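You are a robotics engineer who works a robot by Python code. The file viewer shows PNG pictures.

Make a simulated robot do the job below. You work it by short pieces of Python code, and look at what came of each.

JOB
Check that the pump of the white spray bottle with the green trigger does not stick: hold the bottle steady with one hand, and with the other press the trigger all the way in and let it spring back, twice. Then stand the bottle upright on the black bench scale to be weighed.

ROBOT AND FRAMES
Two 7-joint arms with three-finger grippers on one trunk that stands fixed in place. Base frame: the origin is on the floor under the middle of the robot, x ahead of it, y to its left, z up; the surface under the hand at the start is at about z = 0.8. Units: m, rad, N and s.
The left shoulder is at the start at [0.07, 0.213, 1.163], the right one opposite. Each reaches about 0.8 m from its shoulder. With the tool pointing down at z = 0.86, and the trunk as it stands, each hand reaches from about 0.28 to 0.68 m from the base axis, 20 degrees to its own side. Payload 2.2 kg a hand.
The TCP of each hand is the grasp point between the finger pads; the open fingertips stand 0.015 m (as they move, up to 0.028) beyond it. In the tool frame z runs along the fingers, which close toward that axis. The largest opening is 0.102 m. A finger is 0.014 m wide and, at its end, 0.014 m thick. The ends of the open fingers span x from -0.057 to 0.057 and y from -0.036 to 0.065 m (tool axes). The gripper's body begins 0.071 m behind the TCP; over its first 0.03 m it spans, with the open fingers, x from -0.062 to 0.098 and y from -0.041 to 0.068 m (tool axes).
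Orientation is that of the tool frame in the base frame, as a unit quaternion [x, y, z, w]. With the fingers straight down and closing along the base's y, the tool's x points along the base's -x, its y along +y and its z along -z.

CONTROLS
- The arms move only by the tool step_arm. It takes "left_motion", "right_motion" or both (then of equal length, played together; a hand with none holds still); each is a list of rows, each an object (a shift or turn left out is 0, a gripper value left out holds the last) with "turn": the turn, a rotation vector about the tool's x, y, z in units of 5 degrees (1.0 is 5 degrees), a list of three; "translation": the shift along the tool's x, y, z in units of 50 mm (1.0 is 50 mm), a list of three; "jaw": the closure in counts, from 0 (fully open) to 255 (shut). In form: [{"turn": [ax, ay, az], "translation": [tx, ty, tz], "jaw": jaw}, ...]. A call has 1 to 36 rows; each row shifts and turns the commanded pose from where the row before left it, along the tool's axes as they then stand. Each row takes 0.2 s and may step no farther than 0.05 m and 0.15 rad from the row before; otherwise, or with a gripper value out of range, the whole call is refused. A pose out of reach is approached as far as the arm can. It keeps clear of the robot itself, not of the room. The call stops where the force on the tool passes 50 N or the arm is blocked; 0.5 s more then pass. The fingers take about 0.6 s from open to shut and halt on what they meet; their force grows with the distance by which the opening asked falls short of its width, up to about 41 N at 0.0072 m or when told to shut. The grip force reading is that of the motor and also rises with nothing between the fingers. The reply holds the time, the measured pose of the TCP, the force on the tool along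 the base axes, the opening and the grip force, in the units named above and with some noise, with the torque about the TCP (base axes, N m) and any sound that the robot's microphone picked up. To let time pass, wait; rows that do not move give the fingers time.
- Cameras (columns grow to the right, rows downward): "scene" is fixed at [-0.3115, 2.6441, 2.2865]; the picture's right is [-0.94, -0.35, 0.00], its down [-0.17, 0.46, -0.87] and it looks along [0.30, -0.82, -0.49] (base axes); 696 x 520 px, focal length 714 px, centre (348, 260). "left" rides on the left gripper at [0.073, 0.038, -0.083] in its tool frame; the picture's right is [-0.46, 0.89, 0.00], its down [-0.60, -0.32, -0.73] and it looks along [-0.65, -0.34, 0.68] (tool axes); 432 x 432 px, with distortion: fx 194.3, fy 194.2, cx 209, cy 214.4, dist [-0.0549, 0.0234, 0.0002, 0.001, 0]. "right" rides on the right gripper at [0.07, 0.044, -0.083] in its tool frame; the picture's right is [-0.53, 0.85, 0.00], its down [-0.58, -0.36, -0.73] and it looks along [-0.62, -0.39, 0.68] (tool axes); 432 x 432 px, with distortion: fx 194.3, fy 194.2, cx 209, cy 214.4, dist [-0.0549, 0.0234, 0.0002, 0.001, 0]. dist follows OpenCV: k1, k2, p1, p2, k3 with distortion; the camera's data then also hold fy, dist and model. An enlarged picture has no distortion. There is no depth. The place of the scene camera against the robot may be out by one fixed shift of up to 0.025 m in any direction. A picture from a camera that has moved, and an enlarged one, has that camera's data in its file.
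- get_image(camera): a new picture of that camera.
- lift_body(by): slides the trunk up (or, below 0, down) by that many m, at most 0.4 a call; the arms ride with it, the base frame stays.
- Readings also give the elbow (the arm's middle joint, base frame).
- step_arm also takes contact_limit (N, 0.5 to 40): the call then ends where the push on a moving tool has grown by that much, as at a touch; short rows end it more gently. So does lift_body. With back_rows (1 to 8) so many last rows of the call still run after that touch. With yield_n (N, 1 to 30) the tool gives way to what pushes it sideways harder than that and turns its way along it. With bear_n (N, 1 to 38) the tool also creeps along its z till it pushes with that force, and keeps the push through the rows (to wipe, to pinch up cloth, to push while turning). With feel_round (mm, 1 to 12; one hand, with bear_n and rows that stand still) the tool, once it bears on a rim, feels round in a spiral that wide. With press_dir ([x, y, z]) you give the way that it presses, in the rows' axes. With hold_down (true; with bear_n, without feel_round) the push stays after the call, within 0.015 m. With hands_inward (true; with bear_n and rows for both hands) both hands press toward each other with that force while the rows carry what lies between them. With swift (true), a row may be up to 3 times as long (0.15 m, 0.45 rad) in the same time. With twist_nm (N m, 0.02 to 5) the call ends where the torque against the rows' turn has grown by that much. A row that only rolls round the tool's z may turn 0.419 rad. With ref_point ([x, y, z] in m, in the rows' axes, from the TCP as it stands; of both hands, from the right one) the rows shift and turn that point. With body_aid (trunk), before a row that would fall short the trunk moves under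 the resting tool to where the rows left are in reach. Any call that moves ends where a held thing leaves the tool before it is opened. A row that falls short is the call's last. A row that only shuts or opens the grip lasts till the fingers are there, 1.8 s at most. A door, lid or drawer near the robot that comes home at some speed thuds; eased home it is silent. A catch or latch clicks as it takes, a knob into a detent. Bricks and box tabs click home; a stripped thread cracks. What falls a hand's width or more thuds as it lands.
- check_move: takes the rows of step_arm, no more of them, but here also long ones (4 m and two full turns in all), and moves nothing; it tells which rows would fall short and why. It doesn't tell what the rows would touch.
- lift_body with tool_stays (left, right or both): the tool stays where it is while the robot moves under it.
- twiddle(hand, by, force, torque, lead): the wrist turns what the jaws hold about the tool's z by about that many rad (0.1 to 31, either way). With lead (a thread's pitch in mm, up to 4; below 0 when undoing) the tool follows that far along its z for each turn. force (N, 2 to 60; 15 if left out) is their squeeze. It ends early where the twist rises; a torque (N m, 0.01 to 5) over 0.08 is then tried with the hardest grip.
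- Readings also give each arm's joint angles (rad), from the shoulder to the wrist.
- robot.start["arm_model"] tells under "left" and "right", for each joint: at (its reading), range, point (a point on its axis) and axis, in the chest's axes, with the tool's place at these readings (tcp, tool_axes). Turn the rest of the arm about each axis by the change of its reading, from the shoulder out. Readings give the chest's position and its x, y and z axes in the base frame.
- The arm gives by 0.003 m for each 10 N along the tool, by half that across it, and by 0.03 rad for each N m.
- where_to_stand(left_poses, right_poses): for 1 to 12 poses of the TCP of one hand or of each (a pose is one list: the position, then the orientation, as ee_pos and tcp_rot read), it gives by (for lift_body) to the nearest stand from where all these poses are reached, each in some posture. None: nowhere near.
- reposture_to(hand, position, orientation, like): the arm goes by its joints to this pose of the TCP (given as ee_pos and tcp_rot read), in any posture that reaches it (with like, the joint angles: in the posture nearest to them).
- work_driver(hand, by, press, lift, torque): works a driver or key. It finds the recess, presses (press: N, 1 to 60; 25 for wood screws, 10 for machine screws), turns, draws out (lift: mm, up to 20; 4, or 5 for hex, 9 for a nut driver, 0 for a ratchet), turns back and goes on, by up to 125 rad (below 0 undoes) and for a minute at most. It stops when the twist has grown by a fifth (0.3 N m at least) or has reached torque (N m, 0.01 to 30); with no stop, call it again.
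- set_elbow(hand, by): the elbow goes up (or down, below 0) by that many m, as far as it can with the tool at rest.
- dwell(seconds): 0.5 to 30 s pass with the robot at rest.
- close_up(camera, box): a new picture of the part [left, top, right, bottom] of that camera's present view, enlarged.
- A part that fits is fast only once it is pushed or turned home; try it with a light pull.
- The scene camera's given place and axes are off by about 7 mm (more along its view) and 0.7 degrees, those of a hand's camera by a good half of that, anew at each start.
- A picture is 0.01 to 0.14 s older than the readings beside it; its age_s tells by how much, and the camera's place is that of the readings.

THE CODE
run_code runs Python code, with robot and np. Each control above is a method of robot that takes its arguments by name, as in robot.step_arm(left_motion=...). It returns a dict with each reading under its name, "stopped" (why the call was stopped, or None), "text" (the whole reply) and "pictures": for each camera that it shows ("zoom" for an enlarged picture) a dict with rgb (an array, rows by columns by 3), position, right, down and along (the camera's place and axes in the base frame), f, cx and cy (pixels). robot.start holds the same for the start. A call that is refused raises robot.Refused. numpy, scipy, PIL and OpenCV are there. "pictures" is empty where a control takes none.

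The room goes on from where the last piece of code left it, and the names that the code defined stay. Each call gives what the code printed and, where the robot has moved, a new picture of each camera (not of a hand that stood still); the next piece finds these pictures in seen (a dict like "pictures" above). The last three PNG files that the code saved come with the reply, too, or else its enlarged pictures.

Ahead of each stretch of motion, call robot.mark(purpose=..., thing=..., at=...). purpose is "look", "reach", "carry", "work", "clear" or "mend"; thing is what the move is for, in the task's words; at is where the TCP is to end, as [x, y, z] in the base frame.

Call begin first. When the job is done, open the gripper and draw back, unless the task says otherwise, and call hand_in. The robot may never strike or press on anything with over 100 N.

Request:
begin()

```text
The code runs in /workdir/runs/start0.
t: 0.0
left_ee_pos: [0.3341, 0.4761, 1.1879]
left_tcp_rot: [-0.001, 1.0, -0.001, 0.0]
left_contact_force: [-0.1, 0.6, 0.5]
left_moment: [0.0, 0.01, -0.03]
left_finger_gap: 0.1
left_grip_force: 0.0
left_joint angles: [0.208, 2.131, 0.037, 1.613, 2.143, -1.785, 0.058]
left_elbow: [0.065, 0.4683, 1.327]
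right_ee_pos: [0.4124, 0.0327, 1.0897]
right_tcp_rot: [-0.001, 1.0, 0.001, 0.0]
right_contact_force: [0.5, 0.1, 0.8]
right_moment: [-0.05, 0.0, -0.02]
right_finger_gap: 0.0994
right_grip_force: 0.0
right_joint angles: [1.815, 0.168, -1.4, 1.609, -1.316, 1.768, -1.653]
right_elbow: [0.362, -0.2362, 1.239]
trunk travel left (down, up): [-0.7, 0.24]
chest position: [0.0003, 0.0001, 1.1625]
chest axes: [[1.0, 0.0, 0.0], [0.0, 1.0, 0.0], [0.0, 0.0, 1.0]]
at 0 s; pictures: scene, right, left
```

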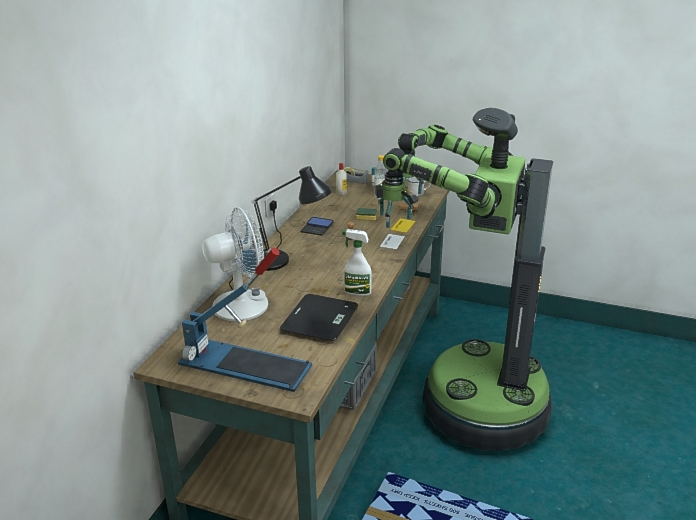

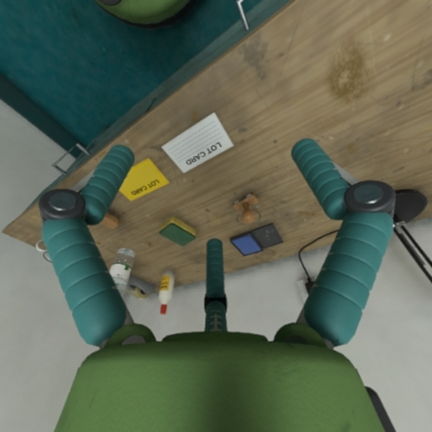

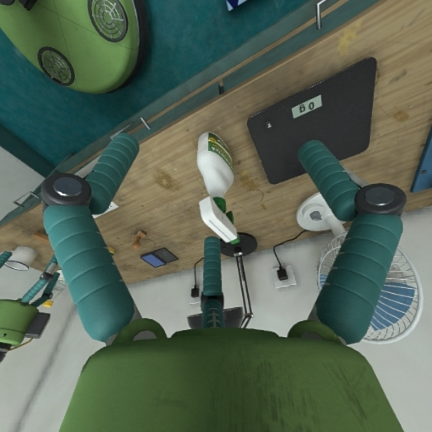

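```python
import json
print(robot.start.keys())
print(json.dumps(robot.start['arm_model'])[:4000])
for k,p in robot.start['pictures'].items():
    print(k,{a:(b if a!='rgb' else b.shape) for a,b in p.items()})
z1=robot.close_up(camera='scene',box=[315,215,405,305])
z2=robot.close_up(camera='left',box=[160,120,290,260])
z3=robot.close_up(camera='scene',box=[260,200,420,360])
for z in (z1,z2,z3):
    print({a:(b if a!='rgb' else b.shape) for a,b in z['pictures']['zoom'].items()})
```

```text
dict_keys(['stopped', 'text', 't', 'left_ee_pos', 'left_tcp_rot', 'left_contact_force', 'left_moment', 'left_finger_gap', 'left_grip_force', 'left_joint angles', 'left_elbow', 'right_ee_pos', 'right_tcp_rot', 'right_contact_force', 'right_moment', 'right_finger_gap', 'right_grip_force', 'right_joint angles', 'right_elbow', 'trunk travel left (down, up)', 'chest position', 'chest axes', 'pictures', 'arm_model'])
{"left": {"at": [0.207, 2.13052, 0.03735, 1.61338, 2.14344, -1.78617, 0.05777], "range": [[-1.15192, 2.96706], [-0.40143, 2.56563], [-2.56563, 2.56563], [0.03491, 2.51327], [-2.86234, 2.86234], [-2.00713, 2.00713], [-3.00197, 3.00197]], "point": [[0.07, 0.1462, 0.0], [0.07, 0.2133, 0.0], [0.0601, 0.2899, 0.047], [0.065, 0.4683, 0.1635], [0.15, 0.4876, 0.1978], [0.3346, 0.477, 0.2383], [0.3346, 0.477, 0.1833]], "axis": [[0.0, -1.0, 0.0], [0.9787, 0.0, 0.2054], [0.1091, -0.8474, -0.5197], [0.2106, 0.5306, -0.821], [-0.9752, 0.0559, -0.214], [-0.0572, -0.9984, 0.0], [-0.0002, 0.0, 1.0]], "slides": [false, false, false, false, false, false, false], "tcp": [0.3346, 0.477, 0.0248], "tool_axes": [[-1.0, -0.0005, -0.0002], [-0.0005, 1.0, 0.0], [0.0002, 0.0, -1.0]]}, "right": {"at": [1.81584, 0.16738, -1.3994, 1.60972, -1.31633, 1.76854, -1.65318], "range": [[-1.15192, 2.96706], [-0.40143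, 2.56563], [-2.56563, 2.56563], [0.03491, 2.51327], [-2.86234, 2.86234], [-2.00713, 2.00713], [-3.00197, 3.00197]], "point": [[0.07, -0.1462, 0.0], [0.07, -0.2133, 0.0], [0.1566, -0.2283, 0.0216], [0.3619, -0.2356, 0.078], [0.3967, -0.1522, 0.1026], [0.4119, 0.0328, 0.1396], [0.4119, 0.0328, 0.0846]], "axis": [[0.0, -1.0, 0.0], [0.2425, 0.0, -0.9701], [0.9566, -0.1665, 0.2391], [-0.2665, -0.1682, 0.949], [0.0805, 0.9773, 0.1958], [-0.9966, 0.0821, 0.0], [0.0, -0.0007, -1.0]], "slides": [false, false, false, false, false, false, false], "tcp": [0.4119, 0.0327, -0.0739], "tool_axes": [[-1.0, -0.0002, 0.0], [-0.0002, 1.0, -0.0007], [0.0, -0.0007, -1.0]]}}
scene {'position': array([-0.3115,  2.6441,  2.2865]), 'right': array([-0.9378, -0.3473,  0.    ]), 'down': array([-0.1703,  0.4598, -0.8715]), 'along': array([ 0.3027, -0.8173, -0.4904]), 'f': 714.3, 'cx': 348.0, 'cy': 260.0, 'age_s': 0.099, 'rgb': (520, 696, 3)}
right {'position': array([0.343 , 0.0746, 1.1719]), 'right': array([ 5.344e-01,  8.452e-01, -2.000e-04]), 'down': array([ 0.5767, -0.3644,  0.7313]), 'along': array([ 0.618 , -0.3909, -0.6821]), 'f': 194.3, 'cx': 209.0, 'cy': 214.4, 'fy': 194.2, 'dist': array([-0.0549,  0.0234,  0.0002,  0.001 ,  0.    ]), 'model': 'radial', 'age_s': 0.128, 'rgb': (432, 432, 3)}
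left {'position': array([0.2626, 0.5163, 1.27  ]), 'right': array([ 0.4659,  0.8849, -0.001 ]), 'down': array([ 0.6042, -0.3174,  0.7309]), 'along': array([ 0.6464, -0.3411, -0.6825]), 'f': 194.3, 'cx': 209.0, 'cy': 214.4, 'fy': 194.2, 'dist': array([-0.0549,  0.0234,  0.0002,  0.001 ,  0.    ]), 'model': 'radial', 'age_s': 0.107, 'rgb': (432, 432, 3)}
{'position': array([-0.3115,  2.6441,  2.2865]), 'right': array([-0.9378, -0.3473,  0.    ]), 'down': array([-0.1703,  0.4598, -0.8715]), 'along': array([ 0.3027, -0.8173, -0.4904]), 'f': 4127.3, 'cx': 278.7, 'cy': 260.0, 'age_s': 0.099, 'rgb': (520, 696, 3)}
{'position': array([0.2626, 0.5163, 1.27  ]), 'right': array([ 0.4659,  0.8849, -0.001 ]), 'down': array([ 0.6042, -0.3174,  0.7309]), 'along': array([ 0.6464, -0.3411, -0.6825]), 'f': 589.5, 'cx': 166.3, 'cy': 292.0, 'age_s': 0.107, 'rgb': (432, 432, 3)}
{'position': array([-0.3115,  2.6441,  2.2865]), 'right': array([-0.9378, -0.3473,  0.    ]), 'down': array([-0.1703,  0.4598, -0.8715]), 'along': array([ 0.3027, -0.8173, -0.4904]), 'f': 2321.6, 'cx': 374.0, 'cy': 195.0, 'age_s': 0.099, 'rgb': (520, 696, 3)}
at 0 s; pictures: 002_zoom.png, 003_zoom.png, 004_zoom.png
```

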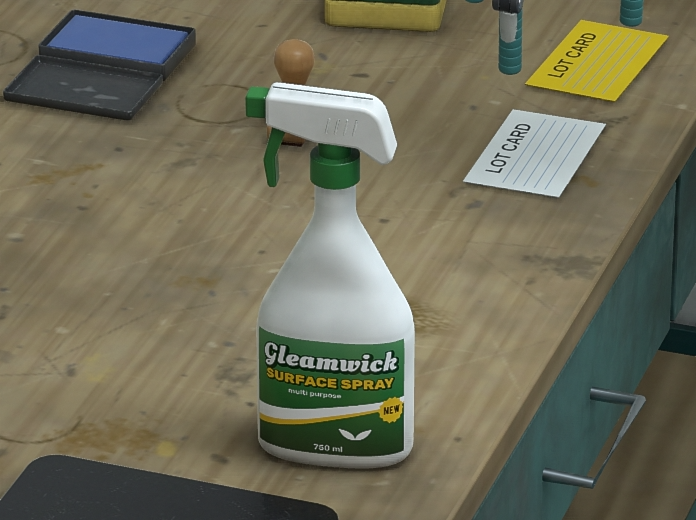

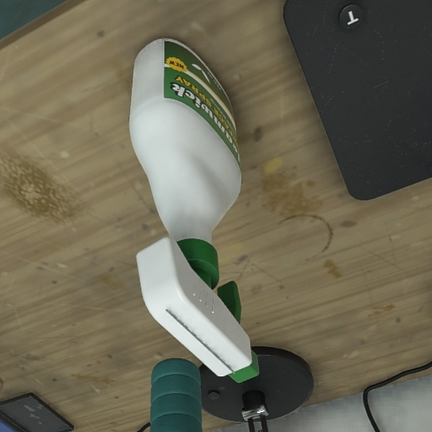

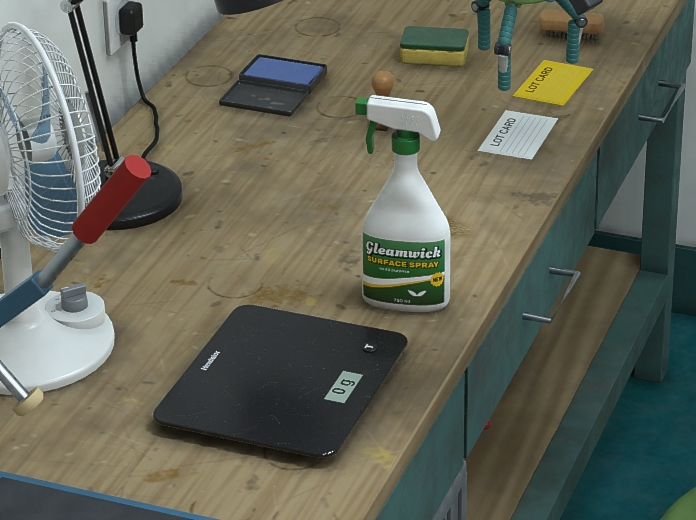

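```python
import cv2
from PIL import Image
from scipy.spatial.transform import Rotation as Rot
def ray(p,u,v):
    if 'dist' in p and p.get('dist') is not None:
        K=np.array([[p['f'],0,p['cx']],[0,p.get('fy',p['f']),p['cy']],[0,0,1]])
        x,y=cv2.undistortPoints(np.array([[[u,v]]],float),K,np.array(p['dist']))[0,0]
    else:
        x=(u-p['cx'])/p['f'];y=(v-p['cy'])/p['f']
    d=np.array(p['right'])*x+np.array(p['down'])*y+np.array(p['along'])
    return np.array(p['position']),d/np.linalg.norm(d)
def proj(p,P):
    P=np.atleast_2d(P)-np.array(p['position'])
    c=np.stack([P@p['right'],P@p['down'],P@p['along']],1)
    if 'dist' in p and p.get('dist') is not None:
        K=np.array([[p['f'],0,p['cx']],[0,p.get('fy',p['f']),p['cy']],[0,0,1]])
        return cv2.projectPoints(c,np.zeros(3),np.zeros(3),K,np.array(p['dist']))[0][:,0]
    return np.stack([c[:,0]/c[:,2]*p['f']+p['cx'],c[:,1]/c[:,2]*p['f']+p['cy']],1)
def tri(*obs):
    A=np.zeros((3,3));b=np.zeros(3);R=[]
    for p,u,v in obs:
        o,d=ray(p,u,v);M=np.eye(3)-np.outer(d,d);A+=M;b+=M@o;R.append((o,M))
    X=np.linalg.solve(A,b)
    return X,[round(float(np.linalg.norm(M@(X-o))),4) for o,M in R]
def onz(p,u,v,z):
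    o,d=ray(p,u,v);return o+d*(z-o[2])/d[2]
Z=lambda r:r['pictures']['zoom']
s1,l1,s2=Z(z1),Z(z2),Z(z3)
np.set_printoptions(precision=4,suppress=True)
s3=Z(robot.close_up(camera='scene',box=[338,222,378,252]))
l2=Z(robot.close_up(camera='left',box=[185,185,255,255]))
l3=Z(robot.close_up(camera='left',box=[235,45,390,200]))
```

```text
at 0 s; pictures: 005_zoom.png, 006_zoom.png, 007_zoom.png
```

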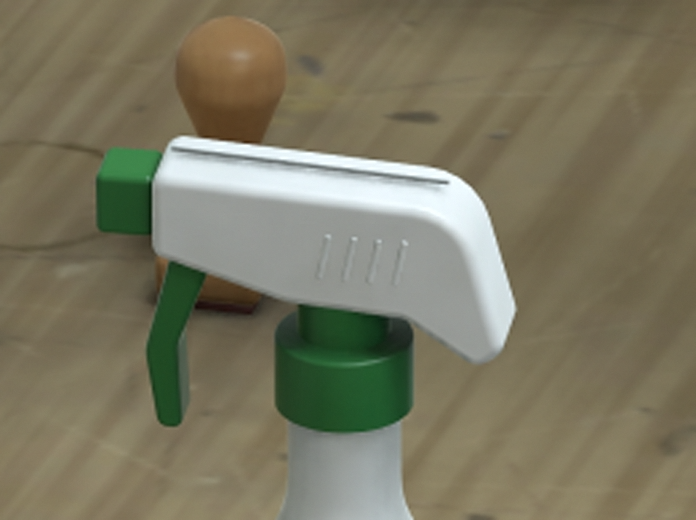

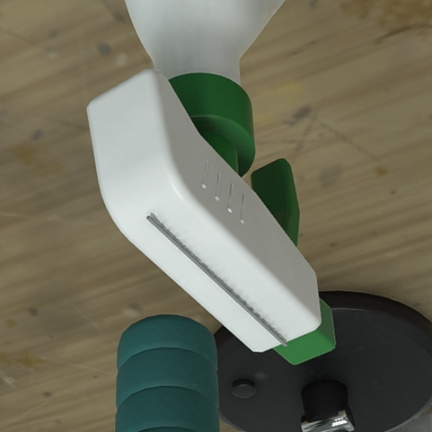

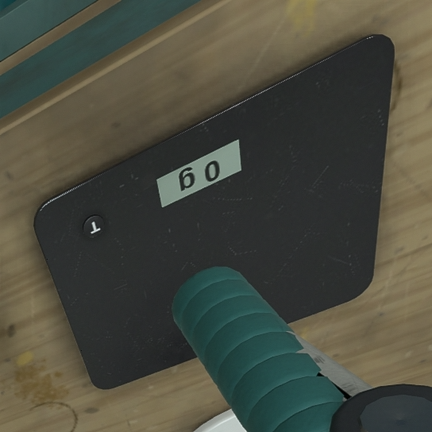

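```python
P0=robot.start['pictures']
print('seam front',tri((s3,173,149),(l2,287,344)))
print('seam rear',tri((s3,449,182),(l2,149,215)))
print('rib front top',tri((s3,328,237),(l2,243,222)))
print('rib rear top',tri((s3,405,243),(l2,204,187)))
print('trigger tip',tri((s3,169,423),(l2,284,161)))
print('T',tri((s2,370,347),(l3,94,227)))
print('disp',tri((s2,343,370),(l3,157,179)),tri((s2,363,374),(l3,157,179)))
print('disp',tri((s2,343,370),(l3,162,208)))
print('disp',tri((s2,324,399),(l3,241,171)))
print('disp',tri((s2,344,403),(l3,239,139)))
r1=Z(robot.close_up(camera='right',box=[110,100,290,280]))
s4=Z(robot.close_up(camera='scene',box=[370,170,440,260]))
l4=Z(robot.close_up(camera='left',box=[110,200,200,290]))
```

```text
seam front (array([0.5138, 0.426 , 1.0827]), [0.0003, 0.0003])
seam rear (array([0.4494, 0.4178, 1.0824]), [0.0011, 0.0011])
rib front top (array([0.4742, 0.4316, 1.0706]), [0.0014, 0.0014])
rib rear top (array([0.4565, 0.429 , 1.0713]), [0.0018, 0.0018])
trigger tip (array([0.5142, 0.4304, 1.0139]), [0.0017, 0.0017])
T (array([0.4738, 0.5519, 0.833 ]), [0.0061, 0.0061])
disp (array([0.4757, 0.6062, 0.8278]), [0.0053, 0.0053]) (array([0.4623, 0.6042, 0.8309]), [0.0056, 0.0056])
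disp (array([0.4863, 0.604 , 0.8308]), [0.0054, 0.0054])
disp (array([0.4869, 0.6623, 0.8289]), [0.0059, 0.0059])
disp (array([0.4631, 0.6626, 0.8291]), [0.0058, 0.0058])
at 0 s; pictures: 008_zoom.png, 009_zoom.png, 010_zoom.png
```

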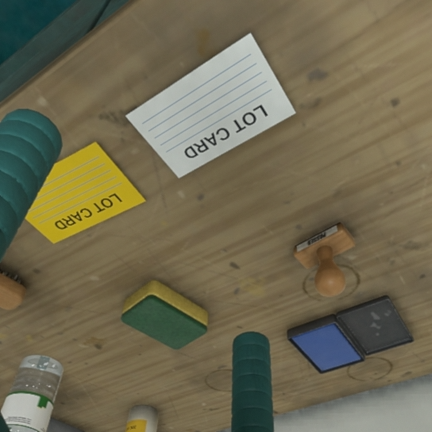

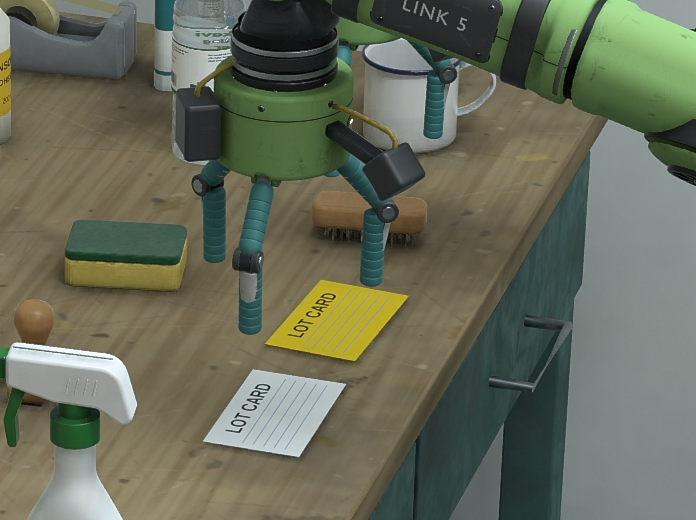

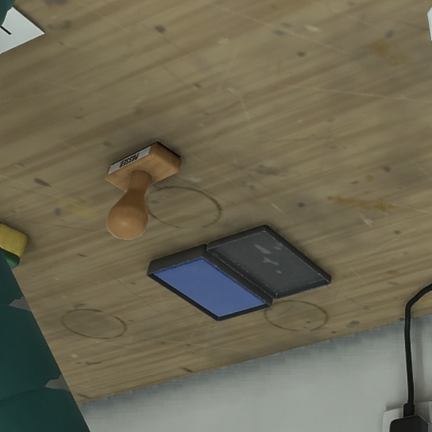

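```python
from scipy.optimize import least_squares
S=robot.start
def pose(r,h): return np.array(r[h+'_ee_pos']),Rot.from_quat(r[h+'_tcp_rot']).as_matrix()
def tag(p,cam,r=None):
    p['cam']=cam
    p['Rt']=np.eye(3) if cam=='scene' else pose(r,cam)[1]
    return p
for p in (s1,s2,s3,s4,P0['scene']): tag(p,'scene')
for p in (l1,l2,l3,l4,P0['left']): tag(p,'left',S)
for p in (r1,P0['right']): tag(p,'right',S)
CI={'scene':0,'left':1,'right':2}
def corr(p,c):
    e=c[CI[p['cam']]*6:CI[p['cam']]*6+6]
    q=dict(p);R=Rot.from_rotvec(p['Rt']@e[3:]).as_matrix()
    q['position']=p['position']+p['Rt']@e[:3]
    for k in('right','down','along'):q[k]=R@p[k]
    return q
tracks={
'seamF':[(s3,173,149),(l2,287,344)],'seamR':[(s3,449,182),(l2,149,215)],
'ribF':[(s3,328,237),(l2,243,222)],'ribR':[(s3,405,243),(l2,204,187)],
'T':[(s2,370,347),(l3,94,227)],'d1':[(s2,363,374),(l3,157,179)],'d2':[(s2,343,370),(l3,162,208)],'d3':[(s2,324,399),(l3,241,171)],'d4':[(s2,344,403),(l3,239,139)],
'w1':[(s1,513,110),(r1,179,178)],'w2':[(s1,606,124),(r1,125,115)],'w3':[(s1,559,197),(r1,250,33)],'w4':[(s1,463,182),(r1,296,113),(l4,45,33)],
'y1':[(s1,582,20),(r1,54,243)],'y2':[(s1,615,100),(r1,96,141)],'y3':[(s1,526,84),(r1,146,201)],
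'i1':[(s1,75,15),(r1,322,371),(l4,219,316)],'i2':[(s1,187,32),(r1,293,340),(l4,158,274)],'i3':[(s1,162,64),(r1,334,321),(l4,203,258)],'i4':[(s1,47,44),(r1,361,358),(l4,265,302)],
'knob':[(s3,231,68),(r1,330,281),(l4,127,220)]}
pl,Rl=pose(S,'left')
fdir={'A':np.array([0,1,0.]),'B':np.array([.866,-.5,0]),'C':np.array([-.866,-.5,0])}
known=[(s4,250,329,pl+Rl@(fdir['A']*.0575+[0,0,.015])),(s4,372,280,pl+Rl@(fdir['B']*.0575+[0,0,.015])),(s4,214,257,pl+Rl@(fdir['C']*.0575+[0,0,.015]))]
sig=np.array([.014]*3+[.008]*3+([.003]*3+[.005]*3)*2)
def BA():
    names=list(tracks)
    X0=np.array([tri(*tracks[n])[0] for n in names])
    def res(v):
        c=v[:18];zt=v[18];X=v[19:].reshape(-1,3);out=[c/sig]
        for n,x in zip(names,X):
            for p,u,w in tracks[n]:
                s=p['f']*(0.0004 if p['cam']=='scene' else 0.002)
                out.append((proj(corr(p,c),x)[0]-[u,w])/s)
            if n[0] in 'wy': out.append([(x[2]-zt)/.0005])
        for p,u,w,x in known: out.append((proj(corr(p,c),x)[0]-[u,w])/(p['f']*(0.0006 if p['cam']=='scene' else .01)))
        return np.concatenate(out)
    o=least_squares(res,np.r_[np.zeros(18),.8,X0.ravel()],x_scale=.01)
    return o.x[:18],o.x[18],dict(zip(names,o.x[19:].reshape(-1,3))),o
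C,zt,X,o=BA()
print(C.reshape(3,6),zt,o.cost)
for n in X:print(n,X[n])
for p,u,w,x in known: print(proj(p,x),proj(corr(p,C),x),u,w)
```

```text
[[-0.0014 -0.     -0.0038  0.0031 -0.0085  0.0009]
 [ 0.0012 -0.0015 -0.0011  0.004   0.0012  0.0021]
 [ 0.0017  0.0008  0.0015 -0.0021  0.0021 -0.0026]] 0.7992804004113833 8.592433749803465
seamF [0.5297 0.4168 1.0713]
seamR [0.465  0.4062 1.0682]
ribF [0.4895 0.422  1.0578]
ribR [0.4718 0.4189 1.0579]
T [0.4847 0.5494 0.8216]
d1 [0.4722 0.6033 0.8206]
d2 [0.4967 0.6029 0.8203]
d3 [0.4969 0.6626 0.8194]
d4 [0.4726 0.663  0.8198]
w1 [ 0.5286 -0.11    0.7992]
w2 [ 0.4522 -0.11    0.7993]
w3 [0.4528 0.016  0.7993]
w4 [0.5288 0.0163 0.7993]
y1 [ 0.5232 -0.2801  0.7993]
y2 [ 0.4569 -0.1496  0.7994]
y3 [ 0.5327 -0.1555  0.7993]
i1 [ 0.9105 -0.1343  0.8091]
i2 [ 0.8129 -0.1326  0.8107]
i3 [ 0.8081 -0.0703  0.8103]
i4 [ 0.9081 -0.0723  0.8104]
knob [ 0.68   -0.0271  0.8583]
[[232.3052 336.3578]] [[250.6468 328.6582]] 250 329
[[352.8438 289.0042]] [[371.0302 280.4589]] 372 280
[[197.7561 264.4366]] [[215.5928 257.1497]] 214 257
at 0 s; pictures: none, as the robot has not moved
```

```python
s5=tag(Z(robot.close_up(camera='scene',box=[330,245,386,300])),'scene')
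l5=tag(Z(robot.close_up(camera='left',box=[180,126,255,205])),'left',S)
def save(p,name,sc=2,pts=None,lines=None,grid=0):
    im=cv2.resize(p['rgb'],None,fx=sc,fy=sc,interpolation=cv2.INTER_CUBIC).copy()
    if lines is not None:
        for L in lines:
            q=(proj(corr(p,C),L)+.5)*sc-.5
            cv2.polylines(im,[np.round(q*16).astype(np.int32)],False,(255,0,0),1,cv2.LINE_AA,4)
    if pts is not None:
        for q in (proj(corr(p,C),pts)+.5)*sc-.5: cv2.circle(im,(int(round(q[0])),int(round(q[1]))),3,(255,0,255),-1)
    if grid:
        for u in range(0,p['rgb'].shape[1],grid):
            cv2.line(im,(int(u*sc),0),(int(u*sc),8),(255,255,0),1);cv2.putText(im,str(u),(int(u*sc)+2,20),0,.4,(255,255,0))
        for u in range(0,p['rgb'].shape[0],grid):
            cv2.line(im,(0,int(u*sc)),(8,int(u*sc)),(255,255,0),1);cv2.putText(im,str(u),(10,int(u*sc)+4),0,.4,(255,255,0))
    Image.fromarray(im).save(name)
save(s5,'a.png',2);save(l5,'b.png',2)
```

```text
at 0 s; pictures: a.png, b.png
```

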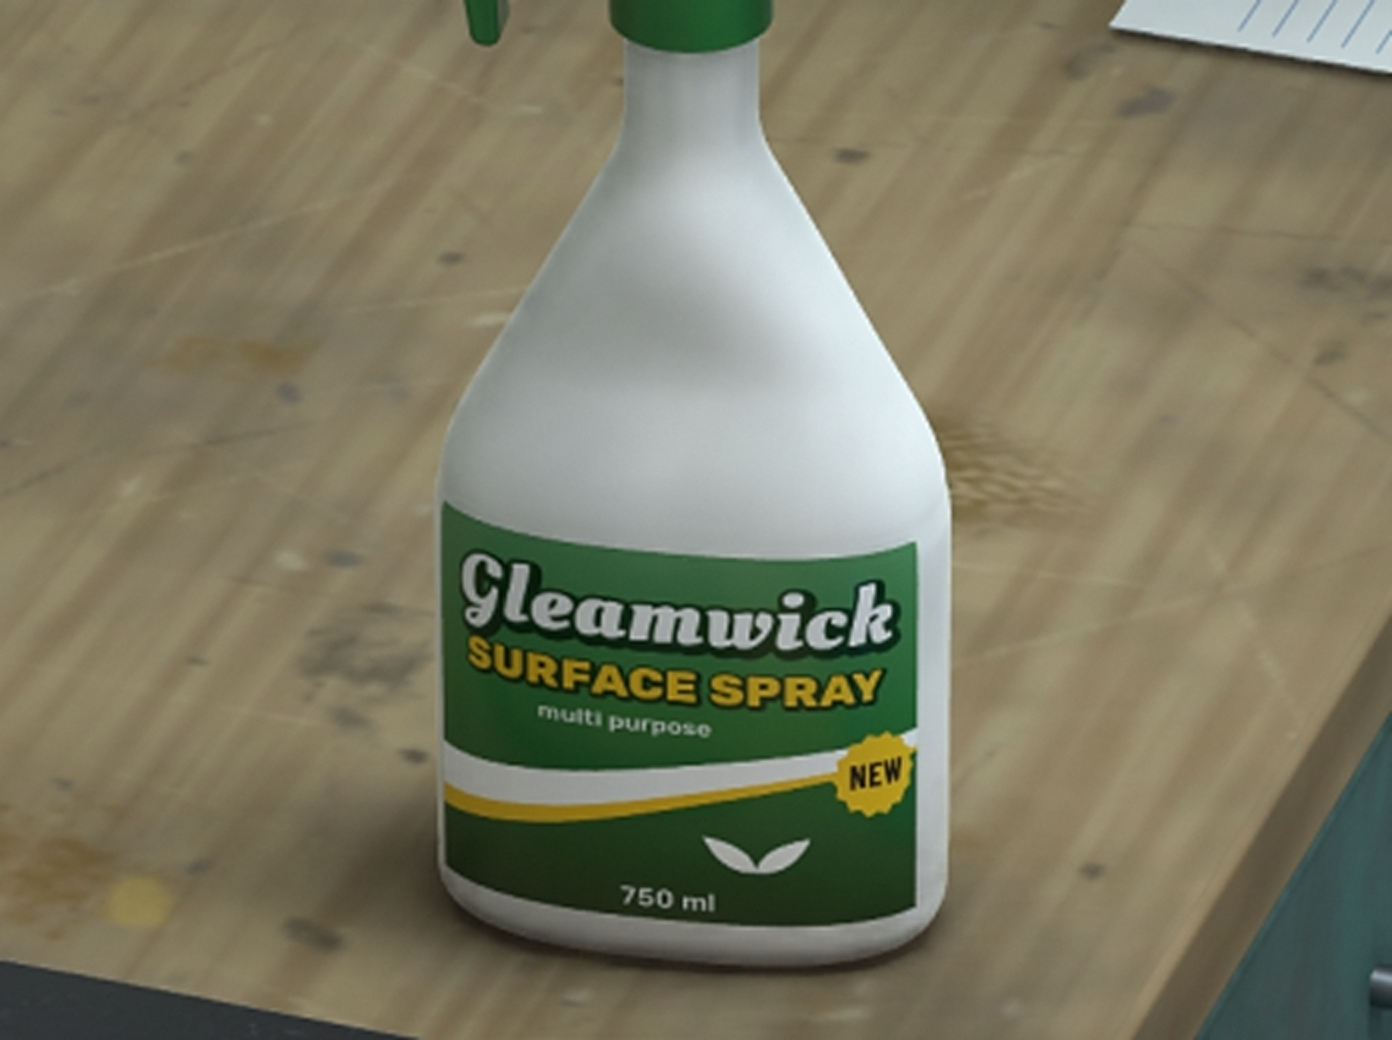

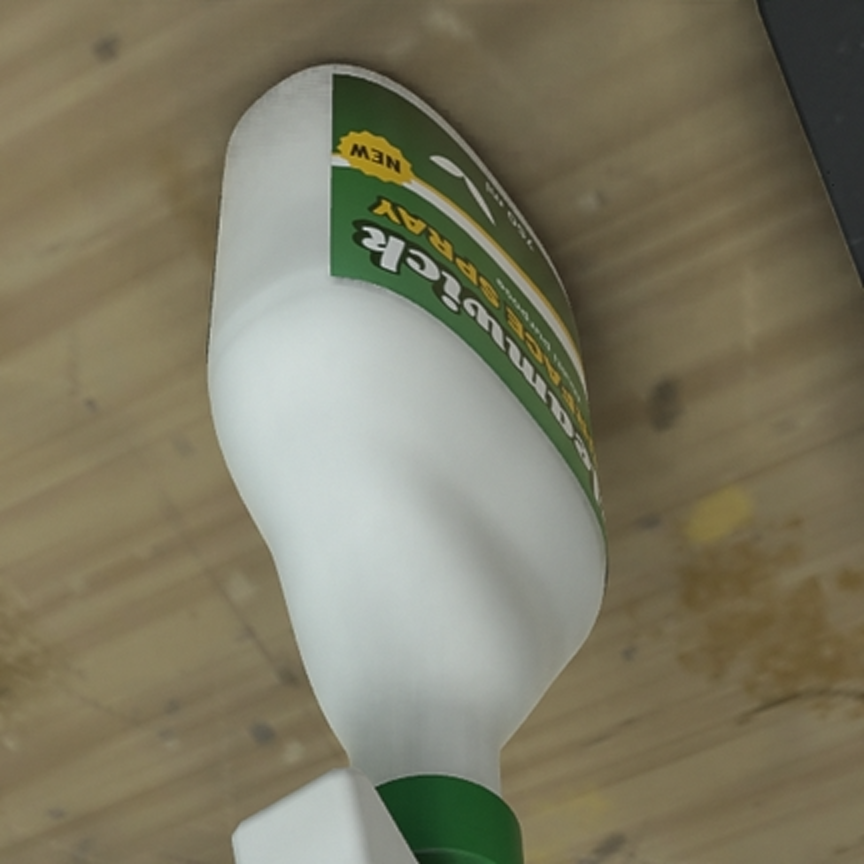

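```python
h=lambda L:(np.array(L,float)+.5)/2-.5
tracks['labT']=[(s5,*h([917,541])),(l5,*h([331,276]))]
tracks['labB']=[(s5,*h([916,906])),(l5,*h([332,73]))]
tracks['new']=[(s5,*h([875,774])),(l5,*h([375,158]))]
tracks['leafR']=[(s5,*h([809,840])),(l5,*h([430,157]))]
tracks['leafF']=[(s5,*h([704,836])),(l5,*h([495,221]))]
curves=[('top',s5,h([(445,500),(500,526),(600,548),(700,557),(800,558),(880,550),(917,541)])),
('bot',s5,h([(447,866),(500,893),(600,914),(700,924),(800,926),(880,917),(916,906)])),
('top',l5,h([(331,276),(380,286),(430,313),(480,357),(530,418),(575,480),(600,525)])),
('bot',l5,h([(332,73),(380,84),(420,110)])),
('col',s3,np.array([(277,408),(300,425),(345,432),(390,424),(411,408)])),
('col',l5,h([(378,785),(430,774),(480,784),(510,810)]))]
sil=[('body',s5,*h([438,520]),-1),('body',s5,*h([438,850]),-1),('body',s5,*h([951,530]),1),('body',s5,*h([947,870]),1),('body',l5,*h([224,170]),-1),('body',l5,*h([212,310]),-1),('col',s3,275,380,-1),('col',s3,413,380,1)]
th=np.linspace(0,2*np.pi,721)
def ring(m,z,a,b,n):
    c,s=np.cos(th),np.sin(th);r=(np.abs(c/a)**n+np.abs(s/b)**n)**(-1/n)
    return np.stack([m[0]+r*np.cos(th+m[2]),m[1]+r*np.sin(th+m[2]),0*th+z],1)
def cdist(Q,pts):
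    out=[]
    for q in pts:
        i=min(np.argmin(((Q-q)**2).sum(1)),len(Q)-2);t=Q[i+1]-Q[i];t/=np.linalg.norm(t);d=q-Q[i];out.append(t[0]*d[1]-t[1]*d[0])
    return np.array(out)
def BA2(m0):
    names=list(tracks)
    X0=np.array([tri(*[(corr(p,C),u,v) for p,u,v in tracks[n]])[0] for n in names])
    def res(v):
        c=v[:18];zt=v[18];m=v[19:29];X=v[29:].reshape(-1,3);out=[c/sig,[(zt-.8)/.005]];D=dict(zip(names,X));cache={}
        def cc(p):
            if id(p) not in cache: cache[id(p)]=corr(p,c)
            return cache[id(p)]
        sg=lambda p:p['f']*(0.0003 if p['cam']=='scene' else 0.002)
        for n,x in D.items():
            for p,u,w in tracks[n]: out.append((proj(cc(p),x)[0]-[u,w])/sg(p))
            if n[0] in 'wy': out.append([(x[2]-zt)/.0005])
        for p,u,w,x in known: out.append((proj(cc(p),x)[0]-[u,w])/(p['f']*(0.0008 if p['cam']=='scene' else .01)))
        nrm=np.array([-np.sin(m[2]),np.cos(m[2])])
        out.append([(D['seamF'][2]-D['seamR'][2])/.002,(D['seamF'][:2]-m[:2])@nrm/.0005,(D['seamR'][:2]-m[:2])@nrm/.0005,(D['d1'][2]-D['d4'][2])/.0005,(D['d2'][2]-D['d3'][2])/.0005])
        for k,p,pts in curves:
            L={'top':ring(m,m[6],*m[3:6]),'bot':ring(m,m[7],*m[3:6]),'col':ring(m,m[8],m[9],m[9],2)}[k]
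            out.append(cdist(proj(cc(p),L),pts)/sg(p))
        for k,p,u,w,sd in sil:
            o,d=ray(cc(p),u,w);n2=np.array([d[1],-d[0]]);n2/=np.linalg.norm(n2)
            L=ring(m,0,*m[3:6]) if k=='body' else ring(m,0,m[9],m[9],2)
            e=(L[:,:2]-o[:2])@n2
            out.append([(e.max() if abs(e.max())<abs(e.min()) else e.min())/.0007])
        return np.concatenate(out)
    o=least_squares(res,np.r_[C,.8,m0,X0.ravel()],x_scale='jac',max_nfev=25)
    return o.x[:18],o.x[18],o.x[19:29],dict(zip(names,o.x[29:].reshape(-1,3))),o
C,zt,m,X,o=BA2([.488,.41,.16,.06,.03,2.6,.905,.812,1.0,.017])
print(C.reshape(3,6),zt,m,np.degrees(m[2]),o.cost)
for n in X:print(n,X[n])
Ls=[ring(m,m[6],*m[3:6]),ring(m,m[7],*m[3:6]),ring(m,m[8],m[9],m[9],2)]
save(s5,'a.png',1.5,lines=Ls);save(l5,'b.png',2,lines=Ls)
```

```text
[[ 0.      0.002  -0.001   0.0035 -0.0073  0.0007]
 [ 0.0011 -0.0023 -0.0012  0.0025  0.0014  0.0015]
 [ 0.0021  0.0014  0.0014 -0.0029  0.0025 -0.0031]] 0.7993131900721601 [0.4904 0.4093 0.1704 0.0526 0.0285 2.6803 0.8997 0.8121 1.0078 0.0163] 9.760871198125606 14.49745563741259
seamF [0.5306 0.4161 1.0703]
seamR [0.4657 0.4052 1.0677]
ribF [0.4899 0.4216 1.0573]
ribR [0.4722 0.4185 1.0574]
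T [0.4847 0.5494 0.821 ]
d1 [0.4725 0.6034 0.8197]
d2 [0.497  0.603  0.8194]
d3 [0.4969 0.6628 0.8193]
d4 [0.4727 0.6633 0.8196]
w1 [ 0.528  -0.1088  0.7992]
w2 [ 0.4517 -0.1089  0.7993]
w3 [0.4522 0.017  0.7993]
w4 [0.5282 0.0174 0.7993]
y1 [ 0.5226 -0.2788  0.7993]
y2 [ 0.4564 -0.1486  0.7994]
y3 [ 0.5319 -0.1543  0.7993]
i1 [ 0.91   -0.1331  0.8086]
i2 [ 0.8118 -0.1311  0.8106]
i3 [ 0.8077 -0.0692  0.8102]
i4 [ 0.9078 -0.0712  0.8103]
knob [ 0.6796 -0.0261  0.8581]
labT [0.44   0.4161 0.8996]
labB [0.4393 0.4162 0.8128]
new [0.446  0.423  0.8471]
leafR [0.4575 0.4308 0.8334]
leafF [0.4777 0.4371 0.8336]
at 0 s; pictures: a.png, b.png
```

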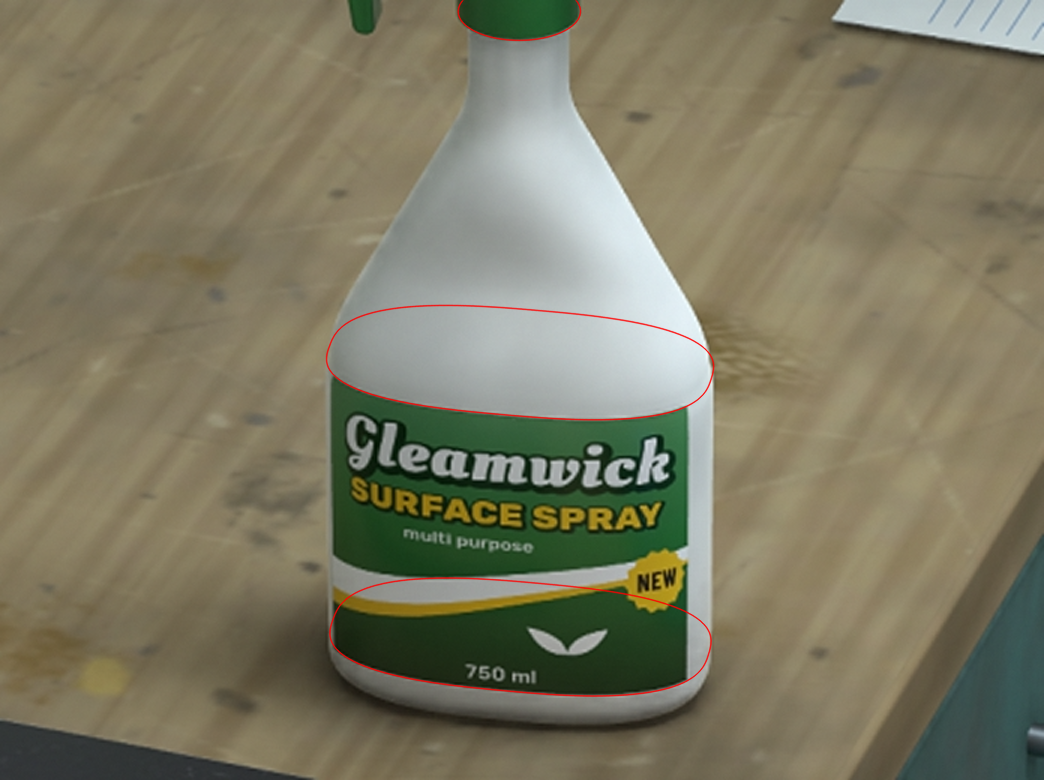

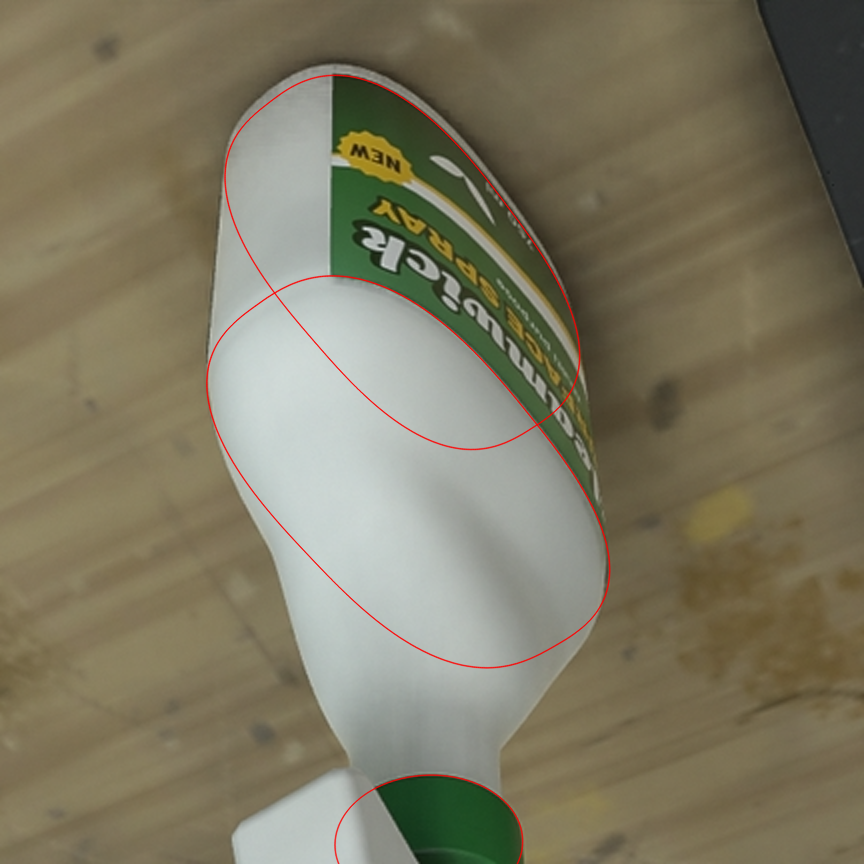

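```python
cc=lambda p:corr(p,C)
def onplane(p,u,v,P,n):
    o,d=ray(cc(p),u,v);return o+d*((P-o)@n)/(d@n)
def hv(a): return np.array([np.cos(a),np.sin(a),0.]),np.array([-np.sin(a),np.cos(a),0.])
hd,nr=hv(m[2]);B0=np.array([m[0],m[1],0])
for n,(u,v,off) in dict(trigTopFront=(169,262,.006),knee=(146,350,.006),tipFront=(158,423,.006),tipBack=(181,424,.006),nozBot=(98,230,.008),nozTop=(97,178,.008),tail=(495,358,.012),shroudFrontBot=(156,252,.012)).items():
    P=onplane(s3,u,v,B0+nr*off,nr);print(n,round((P-B0)@hd,4),round(P[2],4))
print('tip',tri((cc(s3),169,424),(cc(l2),286,160)))
print('scale',[onz(cc(s2),u,v,.8195) for u,v in [(238,303),(412,334),(331,459),(148,422)]])
print('edge',[onz(cc(s2),u,v,.7993) for u,v in [(372,515),(600,145)]])
print('lamp head',tri((cc(P0['scene']),314,190),(cc(P0['left']),216,322)))
print('fan base',onz(cc(P0['scene']),241,305,.81),'lamp base',onz(cc(P0['scene']),272,260,.81))
print('fan hub',tri((cc(P0['scene']),250,250),(cc(P0['left']),368,287)))
def frame(head,tilt,upang):
    hd,nr=hv(head);z=hd*np.cos(tilt)-np.array([0,0,np.sin(tilt)]);up=hd*np.sin(tilt)+np.array([0,0,np.cos(tilt)])
    return np.stack([up,np.cross(z,up),z],1)@Rot.from_rotvec([0,0,-upang]).as_matrix()
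def rows_from(p,R,poses,jaws=None):
    out=[]
    for i,(q,Q) in enumerate(poses):
        r={'translation':(R.T@(q-p)/.05).tolist(),'turn':(Rot.from_matrix(R.T@Q).as_rotvec()/np.radians(5)).tolist()}
        if jaws is not None and jaws[i] is not None: r['jaw']=int(jaws[i])
        out.append(r);p,R=q,Q
    return out
def ease(n,a=.25):
    t=np.linspace(0,1,2001);v=np.minimum(1,np.minimum(t,1-t)/a);v=np.sin(v*np.pi/2);s=np.cumsum(v);s/=s[-1]
    return np.interp(np.arange(1,n+1)/n,t,s)
def bez(ps,s):
    ps=[np.array(p,float) for p in ps]
    while len(ps)>1: ps=[a+(b-a)*s for a,b in zip(ps,ps[1:])]
    return ps[0]
def slerp(R0,R1,s): return R0@Rot.from_rotvec(Rot.from_matrix(R0.T@R1).as_rotvec()*s).as_matrix()
def path(ps,R0,R1,n): return [(bez(ps,s),slerp(R0,R1,s)) for s in ease(n)]
def mx(rows): return max(np.linalg.norm(r['translation'])*.05 for r in rows),max(np.linalg.norm(r['turn'])*np.radians(5) for r in rows)
rad=np.radians
for up,sgn in ((120,1),(60,-1),(240,1),(0,1)):
    Rg=frame(m[2],rad(10),rad(up));pg=B0+sgn*nr*.0125+[0,0,.864];pp=pg-Rg[:,2]*.09
    ps=path([pl,[.32,.44,.95],pp],Rl,Rg,18)+path([pp,pg],Rg,Rg,5)
    rw=rows_from(pl,Rl,ps);print(up,pp,mx(rw));print(robot.check_move(left_motion=rw)['text'])
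```

```text
trigTopFront 0.0407 1.0439
knee 0.0464 1.02
tipFront 0.0437 1.0007
tipBack 0.0382 1.0009
nozBot 0.0571 1.0519
nozTop 0.0572 1.0656
tail -0.0379 1.0286
shroudFrontBot 0.0426 1.0494
tip (array([0.5297, 0.4221, 1.0004]), [0.0003, 0.0003])
scale [array([0.666 , 0.5112, 0.8195]), array([0.4485, 0.5056, 0.8195]), array([0.4478, 0.7668, 0.8195]), array([0.6619, 0.7704, 0.8195])]
edge [array([0.3817, 0.819 , 0.7993]), array([ 0.3769, -0.0531,  0.7993])]
lamp head (array([0.7143, 0.2915, 1.1514]), [0.0032, 0.0032])
fan base [0.8721 0.6577 0.81  ] lamp base [0.9124 0.3033 0.81  ]
fan hub (array([0.8232, 0.6454, 1.0724]), [0.0201, 0.0201])
120 [0.4009 0.4065 0.8796] (np.float64(0.02822163729369034), np.float64(0.10934342063818182))
left hand would fall short: row 9, 10, 11, 12, 13, 14, 15, 16, 17 (row 9: joint 4 at its end (1 is at the shoulder); short by 0.012 m and 0.052 rad; another posture of the arm reaches the last pose; with body_aid the robot looks for a place from which the rows are in reach)
60 [0.4052 0.3819 0.8796] (np.float64(0.028342533253579796), np.float64(0.15189675161731228))
left hand would fall short: row 8, 9, 10, 11, 12, 13, 14, 15, 16, 17, 18, 19, 20, 21, 22, 23 (row 8: joint 4 at its end (1 is at the shoulder); short by 0.012 m and 0.087 rad; another posture of the arm reaches the last pose; with body_aid the robot looks for a place from which the rows are in reach)
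240 [0.4009 0.4065 0.8796] (np.float64(0.028221637293690344), np.float64(0.12089411720965257))
every row is in reach
0 [0.4009 0.4065 0.8796] (np.float64(0.028221637293690333), np.float64(0.2046202231082441))
left hand would fall short: row 8, 9, 10, 11, 12, 13, 14, 15, 16, 17, 18, 19, 20, 21, 22, 23 (row 8: joint 4 at its end (1 is at the shoulder); short by 0.01 m and 0.087 rad; another posture of the arm reaches the last pose; with body_aid the robot looks for a place from which the rows are in reach)
at 0 s; pictures: scene
```

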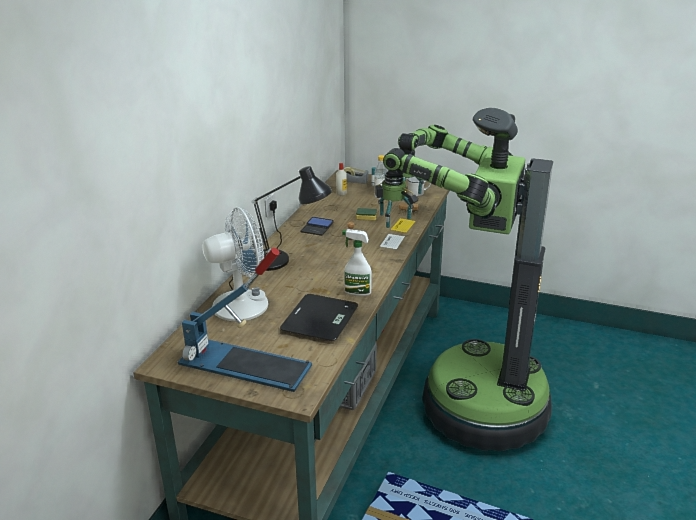

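```python
AM=S['arm_model']
def fk(hand,q,chest):
    a=AM[hand];R=np.eye(3);t=np.zeros(3);pts=[]
    for i in range(7):
        p=np.array(a['point'][i]);ax=np.array(a['axis'][i]);ax/=np.linalg.norm(ax);pts.append(R@p+t+chest)
        Q=Rot.from_rotvec(ax*(q[i]-a['at'][i])).as_matrix();t=t+R@(p-Q@p);R=R@Q
    return R@np.array(a['tcp'])+t+chest,R@np.array(a['tool_axes']).T,np.array(pts)
ch=np.array(S['chest position'])
for j4 in (.035,.5,1,1.5,2,2.3,2.513):
    q=np.array(AM['left']['at']);q[3]=j4;_,_,pts=fk('left',q,ch);print(j4,np.linalg.norm(pts[5]-pts[1]))
Rg=frame(m[2],rad(10),rad(120));pg=B0+nr*.0125+[0,0,.864];pp=pg-Rg[:,2]*.09
print(Rg)
def Rz(a): return Rot.from_rotvec([0,0,a]).as_matrix()
def held(W,psi,dz=0): 
    Q=Rz(psi-m[2]);return np.array([W[0],W[1],dz])+Q@(pg-B0),Q@Rg
for mid in ([[.35,.54,1.0],[.35,.48,.9]],[[.36,.52,1.0],[.36,.46,.89]]):
    ps=path([pl,*mid,pp],Rl,Rg,18)
    print([round(np.linalg.norm(p-R[:,2]*.2135-[.07,.213,1.163]),3) for p,R in ps])
    ps2=ps+[(pg,Rg),held((.49,.38),rad(-12),.015),held((.49,.35),rad(-35)),held((.52,.45),rad(-15),.05),held((.565,.638),rad(10),.05),held((.565,.638),rad(10),.02)]
    print(mx(rows_from(pl,Rl,ps)),robot.check_move(left_motion=rows_from(pl,Rl,ps2))['text'])
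pr,Rr=pose(S,'right')
for psi in(-35,):
  hd2,nr2=hv(rad(psi))
  for up in (0,60,120,180,240,300):
    Rp=frame(rad(psi+90),rad(10),rad(up));pt=np.array([.49,.35,1.01])+hd2*.065-nr2*.012
    ps=path([pr,pt-nr2*.15+[0,0,.02],pt],Rr,Rp,24)+[(pt-hd2*.04,Rp)]
    print(up,np.degrees(Rot.from_matrix(Rr.T@Rp).magnitude()),'cam',(Rp@[.07,.044,0])@hd2,(Rp@[.07,.044,0])[2],[round((Rp@f)@hd2,2) for f in fdir.values()],robot.check_move(right_motion=rows_from(pr,Rr,ps))['text'])
```

```text
0.035 0.5809510742098302
0.5 0.5762393968967952
1 0.5366758294587184
1.5 0.46381891094107536
2 0.362242585795852
2.3 0.2901259498380091
2.513 0.23496506564253983
[[-0.2324  0.0634  0.9706]
 [ 0.8388  0.5183  0.167 ]
 [-0.4924  0.8529 -0.1736]]
[np.float64(0.438), np.float64(0.424), np.float64(0.402), np.float64(0.377), np.float64(0.351), np.float64(0.327), np.float64(0.305), np.float64(0.288), np.float64(0.274), np.float64(0.266), np.float64(0.263), np.float64(0.266), np.float64(0.272), np.float64(0.283), np.float64(0.295), np.float64(0.307), np.float64(0.315), np.float64(0.318)]
(np.float64(0.03224118911041883), np.float64(0.10934342063818182)) every row is in reach
[np.float64(0.438), np.float64(0.423), np.float64(0.401), np.float64(0.374), np.float64(0.346), np.float64(0.321), np.float64(0.299), np.float64(0.28), np.float64(0.267), np.float64(0.26), np.float64(0.258), np.float64(0.262), np.float64(0.27), np.float64(0.282), np.float64(0.295), np.float64(0.307), np.float64(0.315), np.float64(0.318)]
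(np.float64(0.03232867711457197), np.float64(0.10934342063818182)) every row is in reach
0 138.58340920511435 cam 0.04399999999999999 0.06893654271085457 [np.float64(1.0), np.float64(-0.5), np.float64(-0.5)] every row is in reach
60 99.47277918225193 cam -0.03862177826491069 0.0719944867613348 [np.float64(0.5), np.float64(-1.0), np.float64(0.5)] every row is in reach
120 80.03941930925343 cam -0.08262177826491071 0.0030579440504802354 [np.float64(-0.5), np.float64(-0.5), np.float64(1.0)] right hand would fall short: row 22, 23, 25 (row 22: the arm would meet the robot's body; short by 0.006 m and 0.035 rad; another posture of the arm reaches the last pose; with body_aid the robot looks for a place from which the rows are in reach)
180 94.29089965183712 cam -0.044000000000000004 -0.06893654271085456 [np.float64(-1.0), np.float64(0.5), np.float64(0.5)] right hand would fall short: row 20, 21, 22, 23, 25 (row 20: joint 5 at its end (1 is at the shoulder); short by 0.01 m and 0.052 rad; another posture of the arm reaches the last pose; with body_aid the robot looks for a place from which the rows are in reach)
240 131.3121434187742 cam 0.03862177826491068 -0.0719944867613348 [np.float64(-0.5), np.float64(1.0), np.float64(-0.5)] right hand would fall short: row 19, 20, 21, 22, 23 (row 19: joint 5 at its end (1 is at the shoulder); short by 0.006 m and 0.035 rad; another posture of the arm reaches the last pose; with body_aid the robot looks for a place from which the rows are in reach)
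300 176.12213455717583 cam 0.0826217782649107 -0.0030579440504801903 [np.float64(0.5), np.float64(0.5), np.float64(-1.0)] right hand would fall short: row 19, 20, 21, 22, 23, 24, 25 (row 19: the arm would meet the robot's body; short by 0.007 m and 0.07 rad; another posture of the arm reaches the last pose; with body_aid the robot looks for a place from which the rows are in reach)
at 0 s; pictures: scene
```

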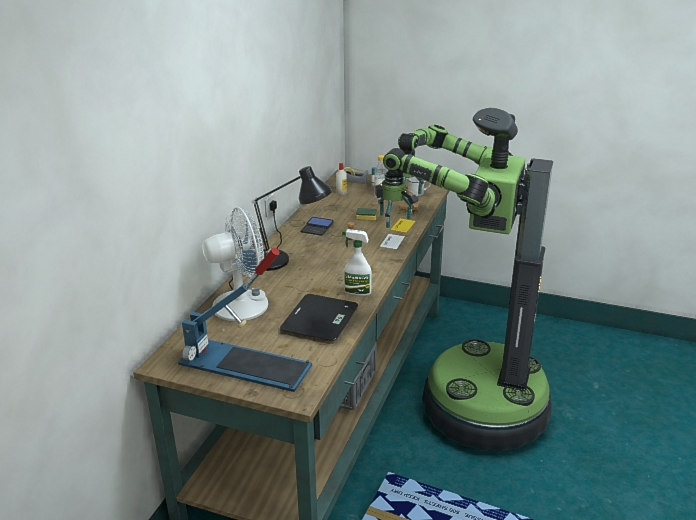

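```python
ps=path([pl,[.35,.53,1.0],[.35,.45,.89],pp],Rl,Rg,18)
hp=np.array([f*.058+[0,0,z] for f in fdir.values() for z in(.015,-.03)]+[[.098,.05,-.08],[-.07,0,-.08]])
cl=min(np.min(np.linalg.norm((p+hp@R.T)[:,None,:2]-ring(m,0,*m[3:6])[None,::10,:2],axis=2)) for p,R in ps)
lo=min((p+hp@R.T)[:,2].min() for p,R in ps)
print(cl,lo)
def show(r):
    for k,v in r.items():
        if k not in('pictures','text','chest axes'):print(k,v)
if cl>.02 and lo>.82:
    robot.mark(purpose='reach',thing='white spray bottle',at=pg.tolist())
    ra=robot.step_arm(left_motion=rows_from(pl,Rl,ps));show(ra);print(pp,Rot.from_matrix(Rg).as_quat())
```

```text
0.030344247113978075 0.8275579639892503
stopped None
t 4.0
left_ee_pos [0.4011, 0.4079, 0.881]
left_tcp_rot [0.325, 0.694, 0.37, 0.526]
left_contact_force [0.7, -1.2, -0.2]
left_moment [-0.01, -0.01, -0.02]
left_finger_gap 0.1
left_grip_force 0.1
left_joint angles [1.009, 1.55, -2.119, 2.189, -1.012, -1.196, 1.323]
left_elbow [0.0875, 0.5176, 1.1324]
right_ee_pos [0.4125, 0.0326, 1.0897]
right_tcp_rot [-0.001, 1.0, 0.001, 0.0]
right_contact_force [-0.2, -0.1, -0.1]
right_moment [-0.01, -0.03, -0.02]
right_finger_gap 0.0994
right_grip_force 0.0
right_joint angles [1.817, 0.168, -1.4, 1.609, -1.316, 1.77, -1.653]
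right_elbow [0.362, -0.2362, 1.239]
left joints allow a turn about the tool's z of [4.189, -1.571]
trunk travel left (down, up) [-0.7, 0.24]
chest position [0.0004, 0.0001, 1.1622]
[0.4009 0.4065 0.8796] [0.3252 0.6936 0.3676 0.5273]
at 4 s; pictures: scene, left
```

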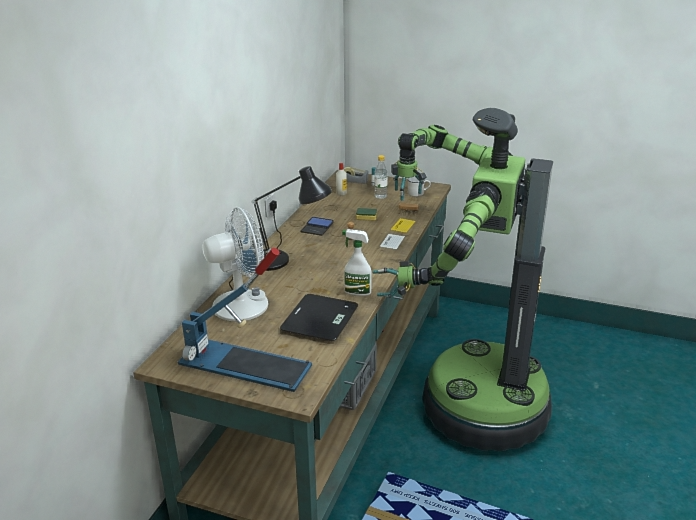

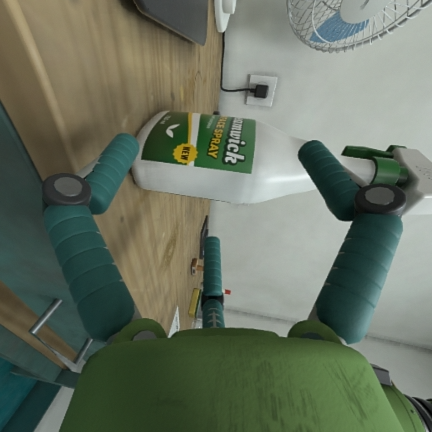

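```python
la=tag(seen['left'],'left',ra)
l6=tag(Z(robot.close_up(camera='left',box=[120,70,320,250])),'left',ra)
s6=tag(Z(robot.close_up(camera='scene',box=[335,240,445,320])),'scene')
pa,Ra=pose(ra,'left')
tips=np.array([pa+Ra@(f*.0575+[0,0,.015]) for f in fdir.values()])
save(l6,'a.png',2,lines=Ls,pts=np.array([X[k] for k in('labT','labB','new','leafR','leafF')]));save(s6,'b.png',2,pts=tips);save(la,'c.png',2,lines=Ls,pts=tips)
```

```text
at 4 s; pictures: a.png, b.png, c.png
```

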